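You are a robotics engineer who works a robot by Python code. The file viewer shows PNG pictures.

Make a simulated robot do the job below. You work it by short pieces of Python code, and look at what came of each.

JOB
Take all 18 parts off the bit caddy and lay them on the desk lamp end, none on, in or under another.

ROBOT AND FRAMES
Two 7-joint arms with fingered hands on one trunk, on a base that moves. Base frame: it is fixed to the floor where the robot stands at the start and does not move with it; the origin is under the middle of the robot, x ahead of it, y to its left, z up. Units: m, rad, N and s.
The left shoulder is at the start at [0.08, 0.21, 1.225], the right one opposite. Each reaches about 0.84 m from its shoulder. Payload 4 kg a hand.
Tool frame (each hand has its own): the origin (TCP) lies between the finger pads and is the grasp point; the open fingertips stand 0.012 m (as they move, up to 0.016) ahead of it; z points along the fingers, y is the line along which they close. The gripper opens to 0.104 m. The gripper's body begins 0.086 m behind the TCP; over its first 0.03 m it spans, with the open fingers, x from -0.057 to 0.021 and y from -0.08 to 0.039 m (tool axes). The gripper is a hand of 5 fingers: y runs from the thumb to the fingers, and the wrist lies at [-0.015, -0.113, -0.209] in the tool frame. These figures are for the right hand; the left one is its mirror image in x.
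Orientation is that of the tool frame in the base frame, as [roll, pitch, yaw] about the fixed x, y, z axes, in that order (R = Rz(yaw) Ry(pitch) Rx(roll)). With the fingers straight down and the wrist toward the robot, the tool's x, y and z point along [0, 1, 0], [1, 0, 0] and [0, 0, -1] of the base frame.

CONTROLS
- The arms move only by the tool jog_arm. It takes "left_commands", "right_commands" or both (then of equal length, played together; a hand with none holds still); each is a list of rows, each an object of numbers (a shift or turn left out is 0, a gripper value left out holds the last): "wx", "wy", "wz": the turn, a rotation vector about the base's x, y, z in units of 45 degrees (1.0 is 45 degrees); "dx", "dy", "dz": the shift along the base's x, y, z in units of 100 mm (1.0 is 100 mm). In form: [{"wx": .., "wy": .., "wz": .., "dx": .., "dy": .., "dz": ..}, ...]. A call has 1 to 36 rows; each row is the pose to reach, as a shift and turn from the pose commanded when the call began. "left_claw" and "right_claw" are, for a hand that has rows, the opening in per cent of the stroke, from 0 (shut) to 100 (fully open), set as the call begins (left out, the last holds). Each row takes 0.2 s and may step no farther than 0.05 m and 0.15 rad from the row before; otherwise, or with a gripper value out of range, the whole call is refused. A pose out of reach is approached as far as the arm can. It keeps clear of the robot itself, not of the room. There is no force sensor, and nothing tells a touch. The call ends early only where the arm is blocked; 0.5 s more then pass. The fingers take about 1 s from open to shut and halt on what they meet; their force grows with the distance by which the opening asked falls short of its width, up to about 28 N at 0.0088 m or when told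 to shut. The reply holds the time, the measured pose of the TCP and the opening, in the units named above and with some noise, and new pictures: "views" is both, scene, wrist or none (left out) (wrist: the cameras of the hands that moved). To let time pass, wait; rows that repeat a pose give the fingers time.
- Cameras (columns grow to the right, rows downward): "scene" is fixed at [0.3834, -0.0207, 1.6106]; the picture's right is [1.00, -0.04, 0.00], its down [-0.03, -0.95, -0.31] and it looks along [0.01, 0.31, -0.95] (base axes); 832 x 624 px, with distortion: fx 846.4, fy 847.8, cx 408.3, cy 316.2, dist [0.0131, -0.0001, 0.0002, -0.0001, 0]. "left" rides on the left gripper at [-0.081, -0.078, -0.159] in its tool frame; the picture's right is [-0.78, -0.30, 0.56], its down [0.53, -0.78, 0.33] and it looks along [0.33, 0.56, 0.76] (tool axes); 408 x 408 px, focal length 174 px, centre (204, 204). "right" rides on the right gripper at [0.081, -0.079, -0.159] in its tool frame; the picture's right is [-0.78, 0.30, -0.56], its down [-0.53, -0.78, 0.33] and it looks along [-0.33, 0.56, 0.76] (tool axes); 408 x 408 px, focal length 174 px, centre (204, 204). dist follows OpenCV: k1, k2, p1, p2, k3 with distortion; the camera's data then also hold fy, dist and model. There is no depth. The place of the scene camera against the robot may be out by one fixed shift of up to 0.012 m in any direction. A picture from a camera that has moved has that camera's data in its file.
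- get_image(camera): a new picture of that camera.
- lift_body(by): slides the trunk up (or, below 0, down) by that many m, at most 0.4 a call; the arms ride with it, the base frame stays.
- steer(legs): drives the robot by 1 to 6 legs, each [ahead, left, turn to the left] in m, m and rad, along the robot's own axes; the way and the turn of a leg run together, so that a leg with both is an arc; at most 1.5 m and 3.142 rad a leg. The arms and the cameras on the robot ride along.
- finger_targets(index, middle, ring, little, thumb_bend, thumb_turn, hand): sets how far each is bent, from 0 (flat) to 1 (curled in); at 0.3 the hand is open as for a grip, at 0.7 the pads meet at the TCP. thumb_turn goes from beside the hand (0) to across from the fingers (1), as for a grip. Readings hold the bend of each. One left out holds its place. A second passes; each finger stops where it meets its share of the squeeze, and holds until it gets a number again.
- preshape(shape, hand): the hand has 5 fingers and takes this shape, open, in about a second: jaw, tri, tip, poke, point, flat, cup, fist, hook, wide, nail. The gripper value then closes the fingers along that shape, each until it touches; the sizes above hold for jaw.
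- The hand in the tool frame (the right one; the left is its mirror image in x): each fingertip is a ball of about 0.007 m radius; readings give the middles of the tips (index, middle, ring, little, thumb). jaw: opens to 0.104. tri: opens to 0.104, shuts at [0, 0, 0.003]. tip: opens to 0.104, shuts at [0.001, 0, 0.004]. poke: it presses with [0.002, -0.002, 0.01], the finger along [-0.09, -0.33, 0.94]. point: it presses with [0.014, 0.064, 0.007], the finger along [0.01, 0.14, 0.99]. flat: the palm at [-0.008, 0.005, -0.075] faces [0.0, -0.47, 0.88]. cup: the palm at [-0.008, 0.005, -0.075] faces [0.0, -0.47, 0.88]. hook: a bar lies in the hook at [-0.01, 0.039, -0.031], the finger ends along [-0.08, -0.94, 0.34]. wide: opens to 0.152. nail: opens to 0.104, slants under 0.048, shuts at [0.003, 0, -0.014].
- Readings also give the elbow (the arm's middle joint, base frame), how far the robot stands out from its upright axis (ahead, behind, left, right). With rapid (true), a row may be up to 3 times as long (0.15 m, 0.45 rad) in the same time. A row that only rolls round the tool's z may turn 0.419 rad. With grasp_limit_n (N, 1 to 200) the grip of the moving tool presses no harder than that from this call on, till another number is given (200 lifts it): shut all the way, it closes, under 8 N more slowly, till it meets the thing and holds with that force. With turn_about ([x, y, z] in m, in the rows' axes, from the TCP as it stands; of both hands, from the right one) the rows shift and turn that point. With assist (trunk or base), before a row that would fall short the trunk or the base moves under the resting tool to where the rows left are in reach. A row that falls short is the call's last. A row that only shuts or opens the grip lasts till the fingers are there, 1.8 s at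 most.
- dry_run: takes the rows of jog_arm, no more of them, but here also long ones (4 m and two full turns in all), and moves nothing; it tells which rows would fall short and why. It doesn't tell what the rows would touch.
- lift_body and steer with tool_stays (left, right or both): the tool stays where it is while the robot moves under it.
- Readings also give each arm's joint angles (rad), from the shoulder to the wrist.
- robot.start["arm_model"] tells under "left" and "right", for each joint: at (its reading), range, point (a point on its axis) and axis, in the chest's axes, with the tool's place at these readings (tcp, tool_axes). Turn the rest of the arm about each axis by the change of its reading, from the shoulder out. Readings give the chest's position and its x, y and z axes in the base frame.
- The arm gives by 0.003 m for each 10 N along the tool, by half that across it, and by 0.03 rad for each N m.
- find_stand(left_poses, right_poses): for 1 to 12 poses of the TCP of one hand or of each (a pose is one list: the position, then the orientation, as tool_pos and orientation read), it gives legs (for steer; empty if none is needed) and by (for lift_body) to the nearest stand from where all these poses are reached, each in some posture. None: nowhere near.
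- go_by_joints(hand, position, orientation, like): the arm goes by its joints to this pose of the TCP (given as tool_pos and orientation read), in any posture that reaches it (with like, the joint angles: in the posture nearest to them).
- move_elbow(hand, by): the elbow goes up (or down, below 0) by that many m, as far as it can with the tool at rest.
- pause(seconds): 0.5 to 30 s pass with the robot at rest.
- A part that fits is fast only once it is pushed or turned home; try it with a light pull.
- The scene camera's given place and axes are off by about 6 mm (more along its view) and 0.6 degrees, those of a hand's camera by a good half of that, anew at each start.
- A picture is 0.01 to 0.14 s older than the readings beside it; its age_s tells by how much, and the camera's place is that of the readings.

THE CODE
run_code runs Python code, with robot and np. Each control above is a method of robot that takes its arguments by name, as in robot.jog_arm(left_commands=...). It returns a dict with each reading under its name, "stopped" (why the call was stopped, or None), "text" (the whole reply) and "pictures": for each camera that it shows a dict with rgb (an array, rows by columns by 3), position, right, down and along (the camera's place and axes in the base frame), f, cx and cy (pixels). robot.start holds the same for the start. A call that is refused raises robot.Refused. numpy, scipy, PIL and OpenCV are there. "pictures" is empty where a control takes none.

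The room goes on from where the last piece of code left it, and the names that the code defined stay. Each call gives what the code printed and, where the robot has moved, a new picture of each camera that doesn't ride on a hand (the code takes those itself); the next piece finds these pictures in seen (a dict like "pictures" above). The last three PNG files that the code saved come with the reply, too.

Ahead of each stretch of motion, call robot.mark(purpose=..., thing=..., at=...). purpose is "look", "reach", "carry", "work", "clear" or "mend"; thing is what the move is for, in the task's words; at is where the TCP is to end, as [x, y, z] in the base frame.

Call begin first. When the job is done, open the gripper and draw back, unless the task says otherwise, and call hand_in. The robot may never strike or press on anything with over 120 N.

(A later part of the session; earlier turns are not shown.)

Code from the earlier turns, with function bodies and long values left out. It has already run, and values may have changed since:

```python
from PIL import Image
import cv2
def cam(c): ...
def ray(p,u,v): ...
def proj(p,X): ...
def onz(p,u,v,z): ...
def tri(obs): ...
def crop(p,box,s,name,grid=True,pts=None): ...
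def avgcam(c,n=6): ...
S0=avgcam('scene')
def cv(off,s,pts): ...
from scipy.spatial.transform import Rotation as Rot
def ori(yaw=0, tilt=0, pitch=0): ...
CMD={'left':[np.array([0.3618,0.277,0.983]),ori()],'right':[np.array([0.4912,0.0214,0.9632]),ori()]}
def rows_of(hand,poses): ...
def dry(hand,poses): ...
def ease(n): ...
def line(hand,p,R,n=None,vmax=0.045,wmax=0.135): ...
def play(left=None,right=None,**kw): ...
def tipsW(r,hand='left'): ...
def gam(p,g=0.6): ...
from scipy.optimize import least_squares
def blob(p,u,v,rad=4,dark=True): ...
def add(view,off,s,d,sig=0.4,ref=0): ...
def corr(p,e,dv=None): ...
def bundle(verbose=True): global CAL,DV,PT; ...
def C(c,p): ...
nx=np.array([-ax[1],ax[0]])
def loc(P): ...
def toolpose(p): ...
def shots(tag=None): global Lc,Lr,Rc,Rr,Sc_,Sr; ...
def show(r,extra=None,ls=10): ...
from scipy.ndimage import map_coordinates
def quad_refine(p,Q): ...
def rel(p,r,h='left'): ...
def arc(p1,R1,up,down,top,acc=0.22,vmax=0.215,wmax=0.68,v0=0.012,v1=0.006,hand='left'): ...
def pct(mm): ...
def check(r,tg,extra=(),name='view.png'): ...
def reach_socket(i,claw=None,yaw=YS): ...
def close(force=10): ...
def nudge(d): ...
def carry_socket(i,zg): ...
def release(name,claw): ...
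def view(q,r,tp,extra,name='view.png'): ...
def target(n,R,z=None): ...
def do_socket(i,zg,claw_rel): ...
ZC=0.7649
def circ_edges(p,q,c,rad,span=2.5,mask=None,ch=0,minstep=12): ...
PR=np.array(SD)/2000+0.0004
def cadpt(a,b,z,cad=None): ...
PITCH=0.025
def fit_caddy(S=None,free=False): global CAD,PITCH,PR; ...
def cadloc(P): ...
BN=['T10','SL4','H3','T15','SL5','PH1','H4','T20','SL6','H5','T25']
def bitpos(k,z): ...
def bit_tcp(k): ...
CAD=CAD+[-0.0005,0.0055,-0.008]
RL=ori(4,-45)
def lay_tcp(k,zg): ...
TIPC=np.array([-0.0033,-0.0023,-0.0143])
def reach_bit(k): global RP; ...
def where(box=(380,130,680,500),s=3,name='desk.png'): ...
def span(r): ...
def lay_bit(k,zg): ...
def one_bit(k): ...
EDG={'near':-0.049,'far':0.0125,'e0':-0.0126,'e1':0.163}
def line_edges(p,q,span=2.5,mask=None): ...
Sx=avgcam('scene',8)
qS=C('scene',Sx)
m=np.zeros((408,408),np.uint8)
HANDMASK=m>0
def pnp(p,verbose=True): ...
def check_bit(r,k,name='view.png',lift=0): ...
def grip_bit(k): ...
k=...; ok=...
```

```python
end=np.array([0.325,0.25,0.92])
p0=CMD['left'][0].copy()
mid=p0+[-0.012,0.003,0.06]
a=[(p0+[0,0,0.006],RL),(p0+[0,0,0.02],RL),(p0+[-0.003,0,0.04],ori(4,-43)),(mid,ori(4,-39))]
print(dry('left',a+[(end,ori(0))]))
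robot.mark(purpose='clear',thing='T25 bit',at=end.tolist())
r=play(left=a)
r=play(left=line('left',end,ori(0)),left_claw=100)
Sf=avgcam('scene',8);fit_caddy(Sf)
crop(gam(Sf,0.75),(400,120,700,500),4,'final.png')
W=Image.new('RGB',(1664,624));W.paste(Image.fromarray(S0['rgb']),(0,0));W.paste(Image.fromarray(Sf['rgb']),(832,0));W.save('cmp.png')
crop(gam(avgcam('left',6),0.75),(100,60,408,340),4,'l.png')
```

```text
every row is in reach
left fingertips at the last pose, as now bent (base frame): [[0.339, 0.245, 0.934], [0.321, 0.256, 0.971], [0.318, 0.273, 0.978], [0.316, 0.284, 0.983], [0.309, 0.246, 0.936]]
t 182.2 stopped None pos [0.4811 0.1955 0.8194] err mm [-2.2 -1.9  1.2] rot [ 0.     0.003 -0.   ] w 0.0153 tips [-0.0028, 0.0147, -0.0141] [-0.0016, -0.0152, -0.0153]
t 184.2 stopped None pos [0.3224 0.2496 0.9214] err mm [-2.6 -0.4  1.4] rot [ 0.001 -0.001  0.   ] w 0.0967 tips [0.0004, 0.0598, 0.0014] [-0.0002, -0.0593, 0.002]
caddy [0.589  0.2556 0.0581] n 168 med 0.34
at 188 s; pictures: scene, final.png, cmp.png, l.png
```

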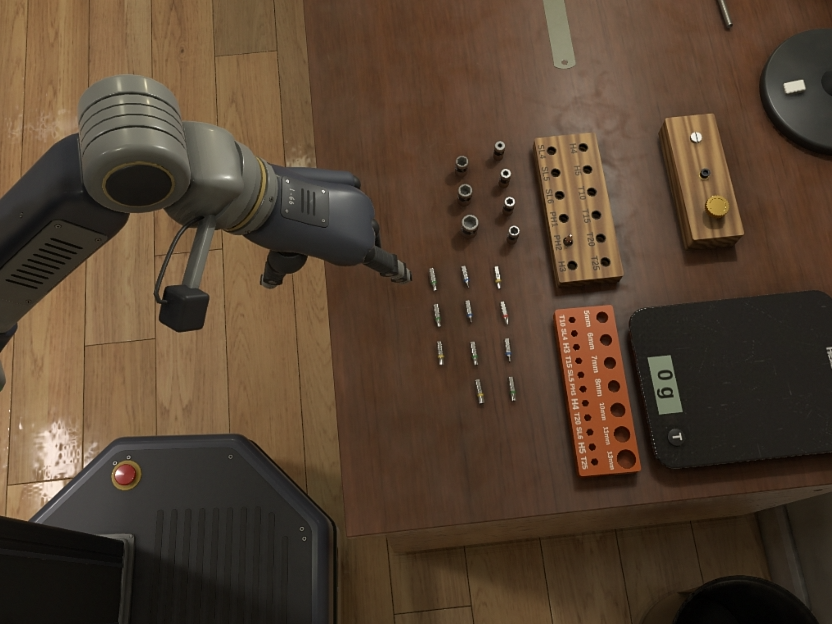

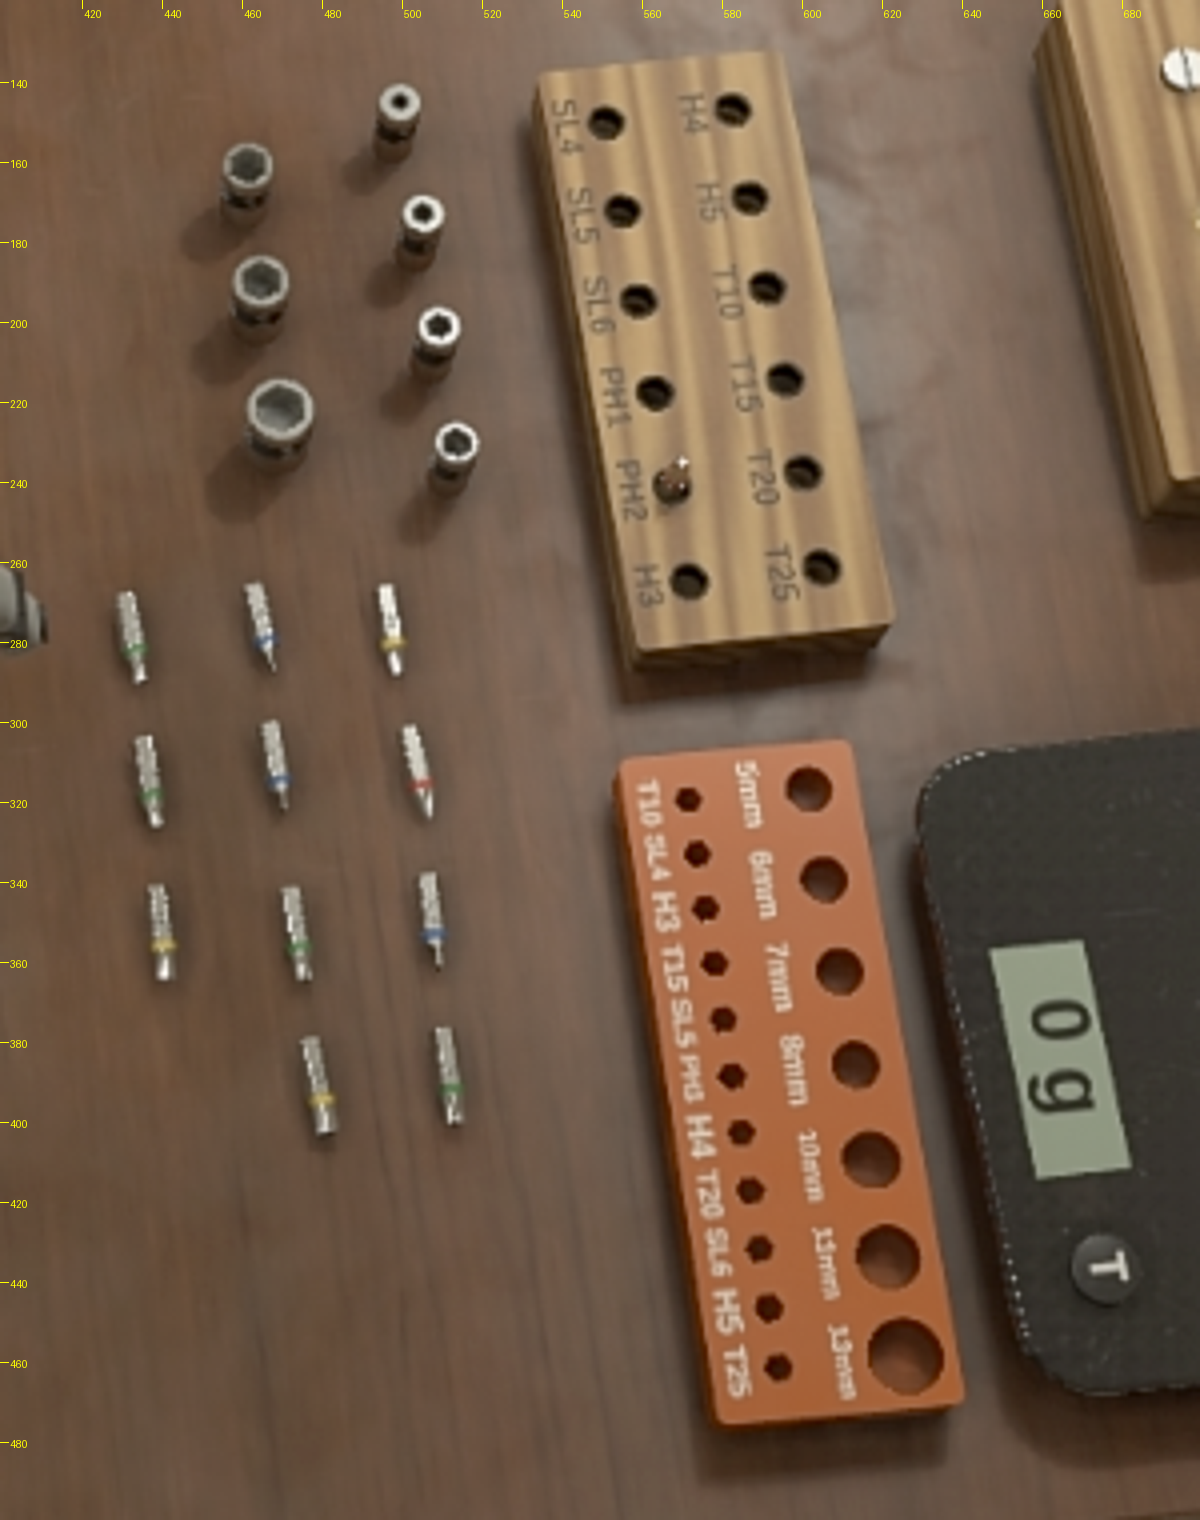

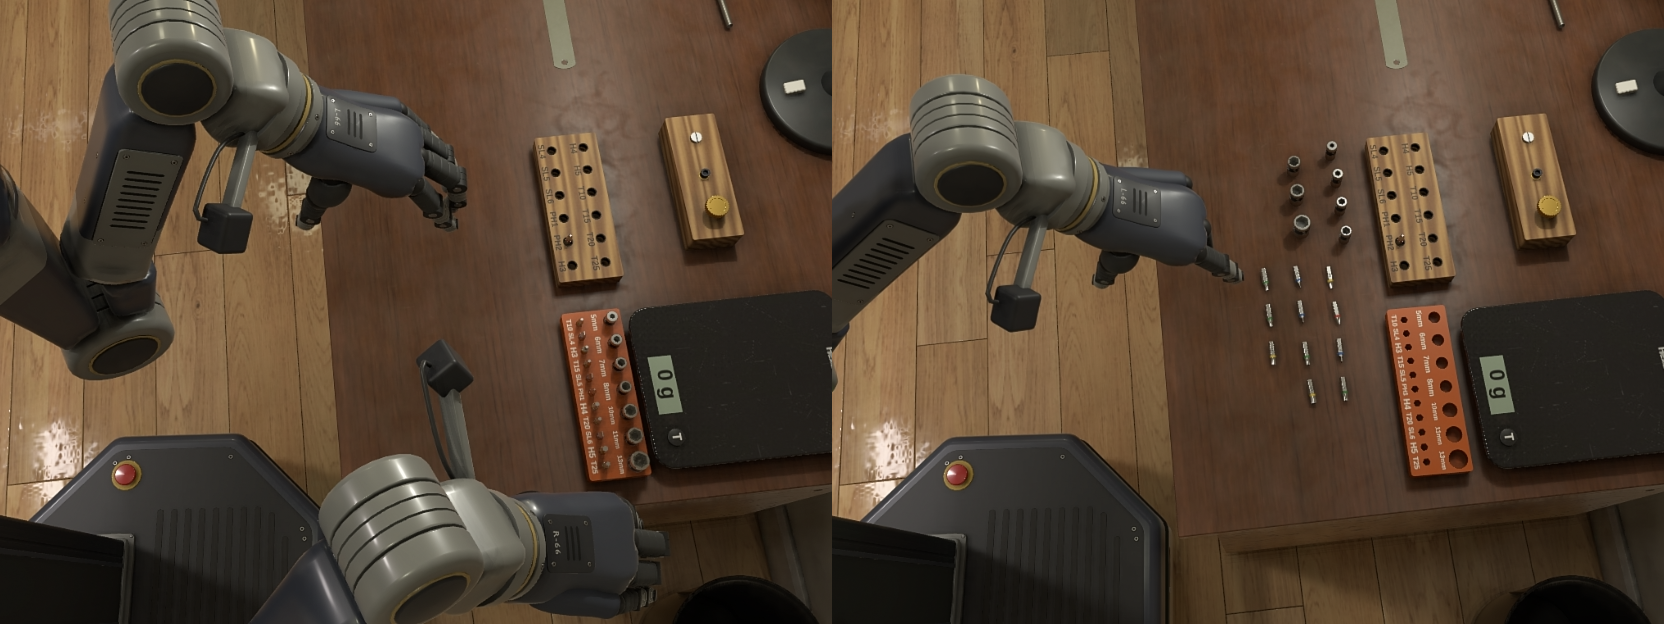

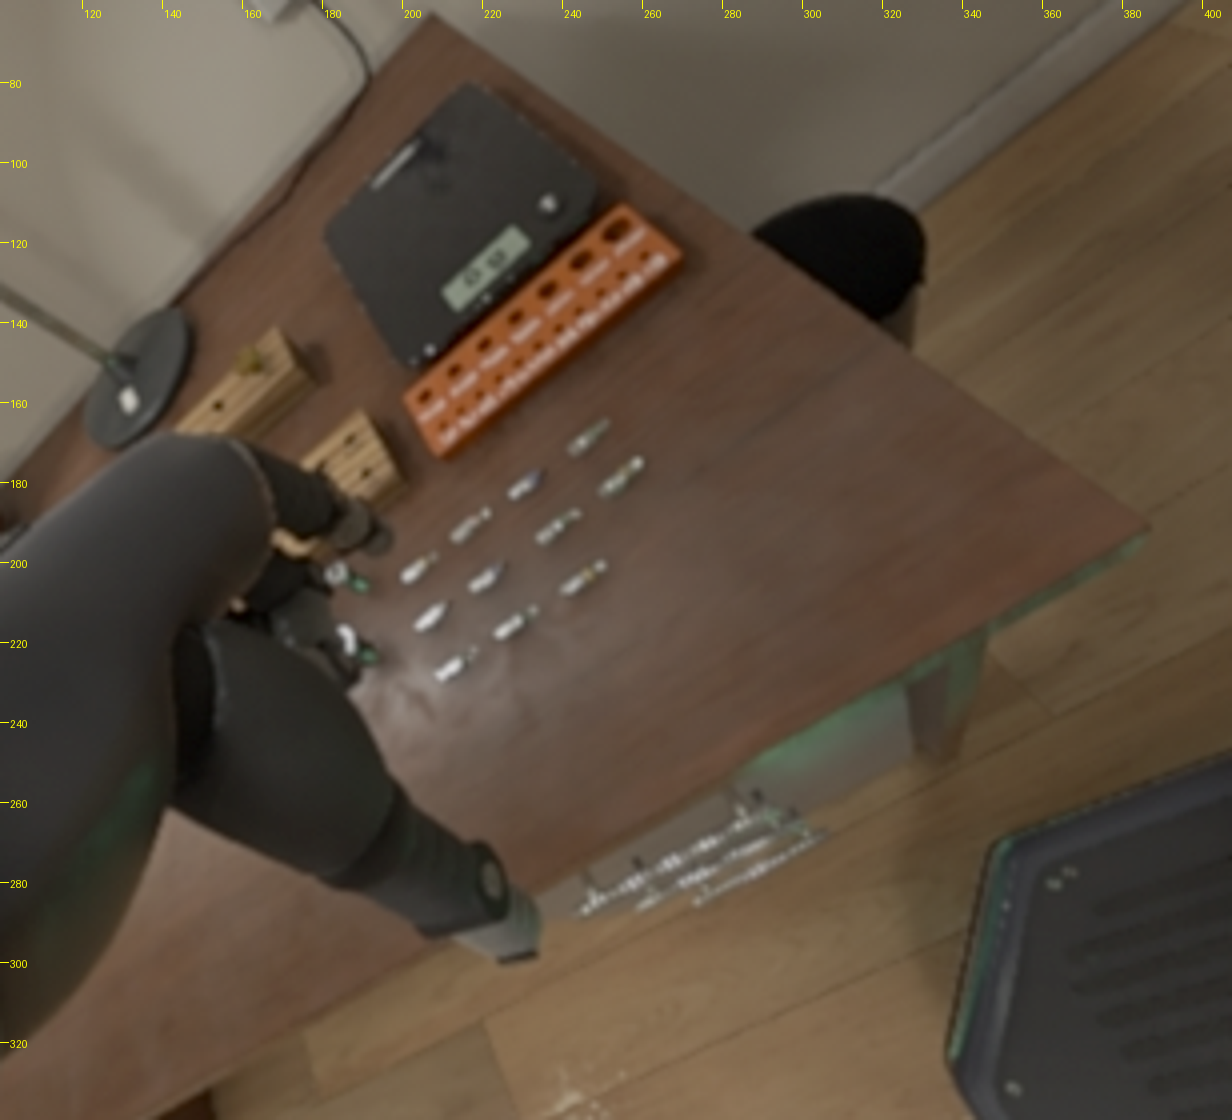

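```python
Sg=avgcam('scene',8)
def gray(p): return cv2.GaussianBlur(p['rgb'].astype(np.float32).mean(2),(0,0),1)
a,b,c=gray(Sf),gray(Sg),gray(S0)
print('parts area change',np.abs(a-b*a.mean()/b.mean())[130:420,420:530].max())
for n,(x0,y0,x1,y1) in dict(block=(535,130,625,290),screws=(655,110,748,250),scale=(645,345,700,450),lamp=(760,30,831,150),ruler=(535,0,585,75)).items():
    print(n,np.round(cv2.phaseCorrelate(c[y0:y1,x0:x1].copy(),b[y0:y1,x0:x1].copy())[0],2))
c0=np.array([*PT['s0'][:2],np.arctan2(nx[1],nx[0])])
print('caddy shift mm',np.round((cadpt(-0.018,0.075,ZC)-cadpt(-0.018,0.075,ZC,c0))*1000,1),'turn deg',np.degrees(CAD[2]-c0[2]).round(1))
```

```text
parts area change 2.4012222
block [0.01 0.  ]
screws [ 0.01 -0.  ]
scale [ 0.02 -0.04]
lamp [-0.01  0.02]
ruler [0.   0.46]
caddy shift mm [-8.3  4.2  0. ] turn deg -1.0
at 191 s; pictures: none, as the robot has not moved
```

Request:
hand_in()

```text
Handed in.
```

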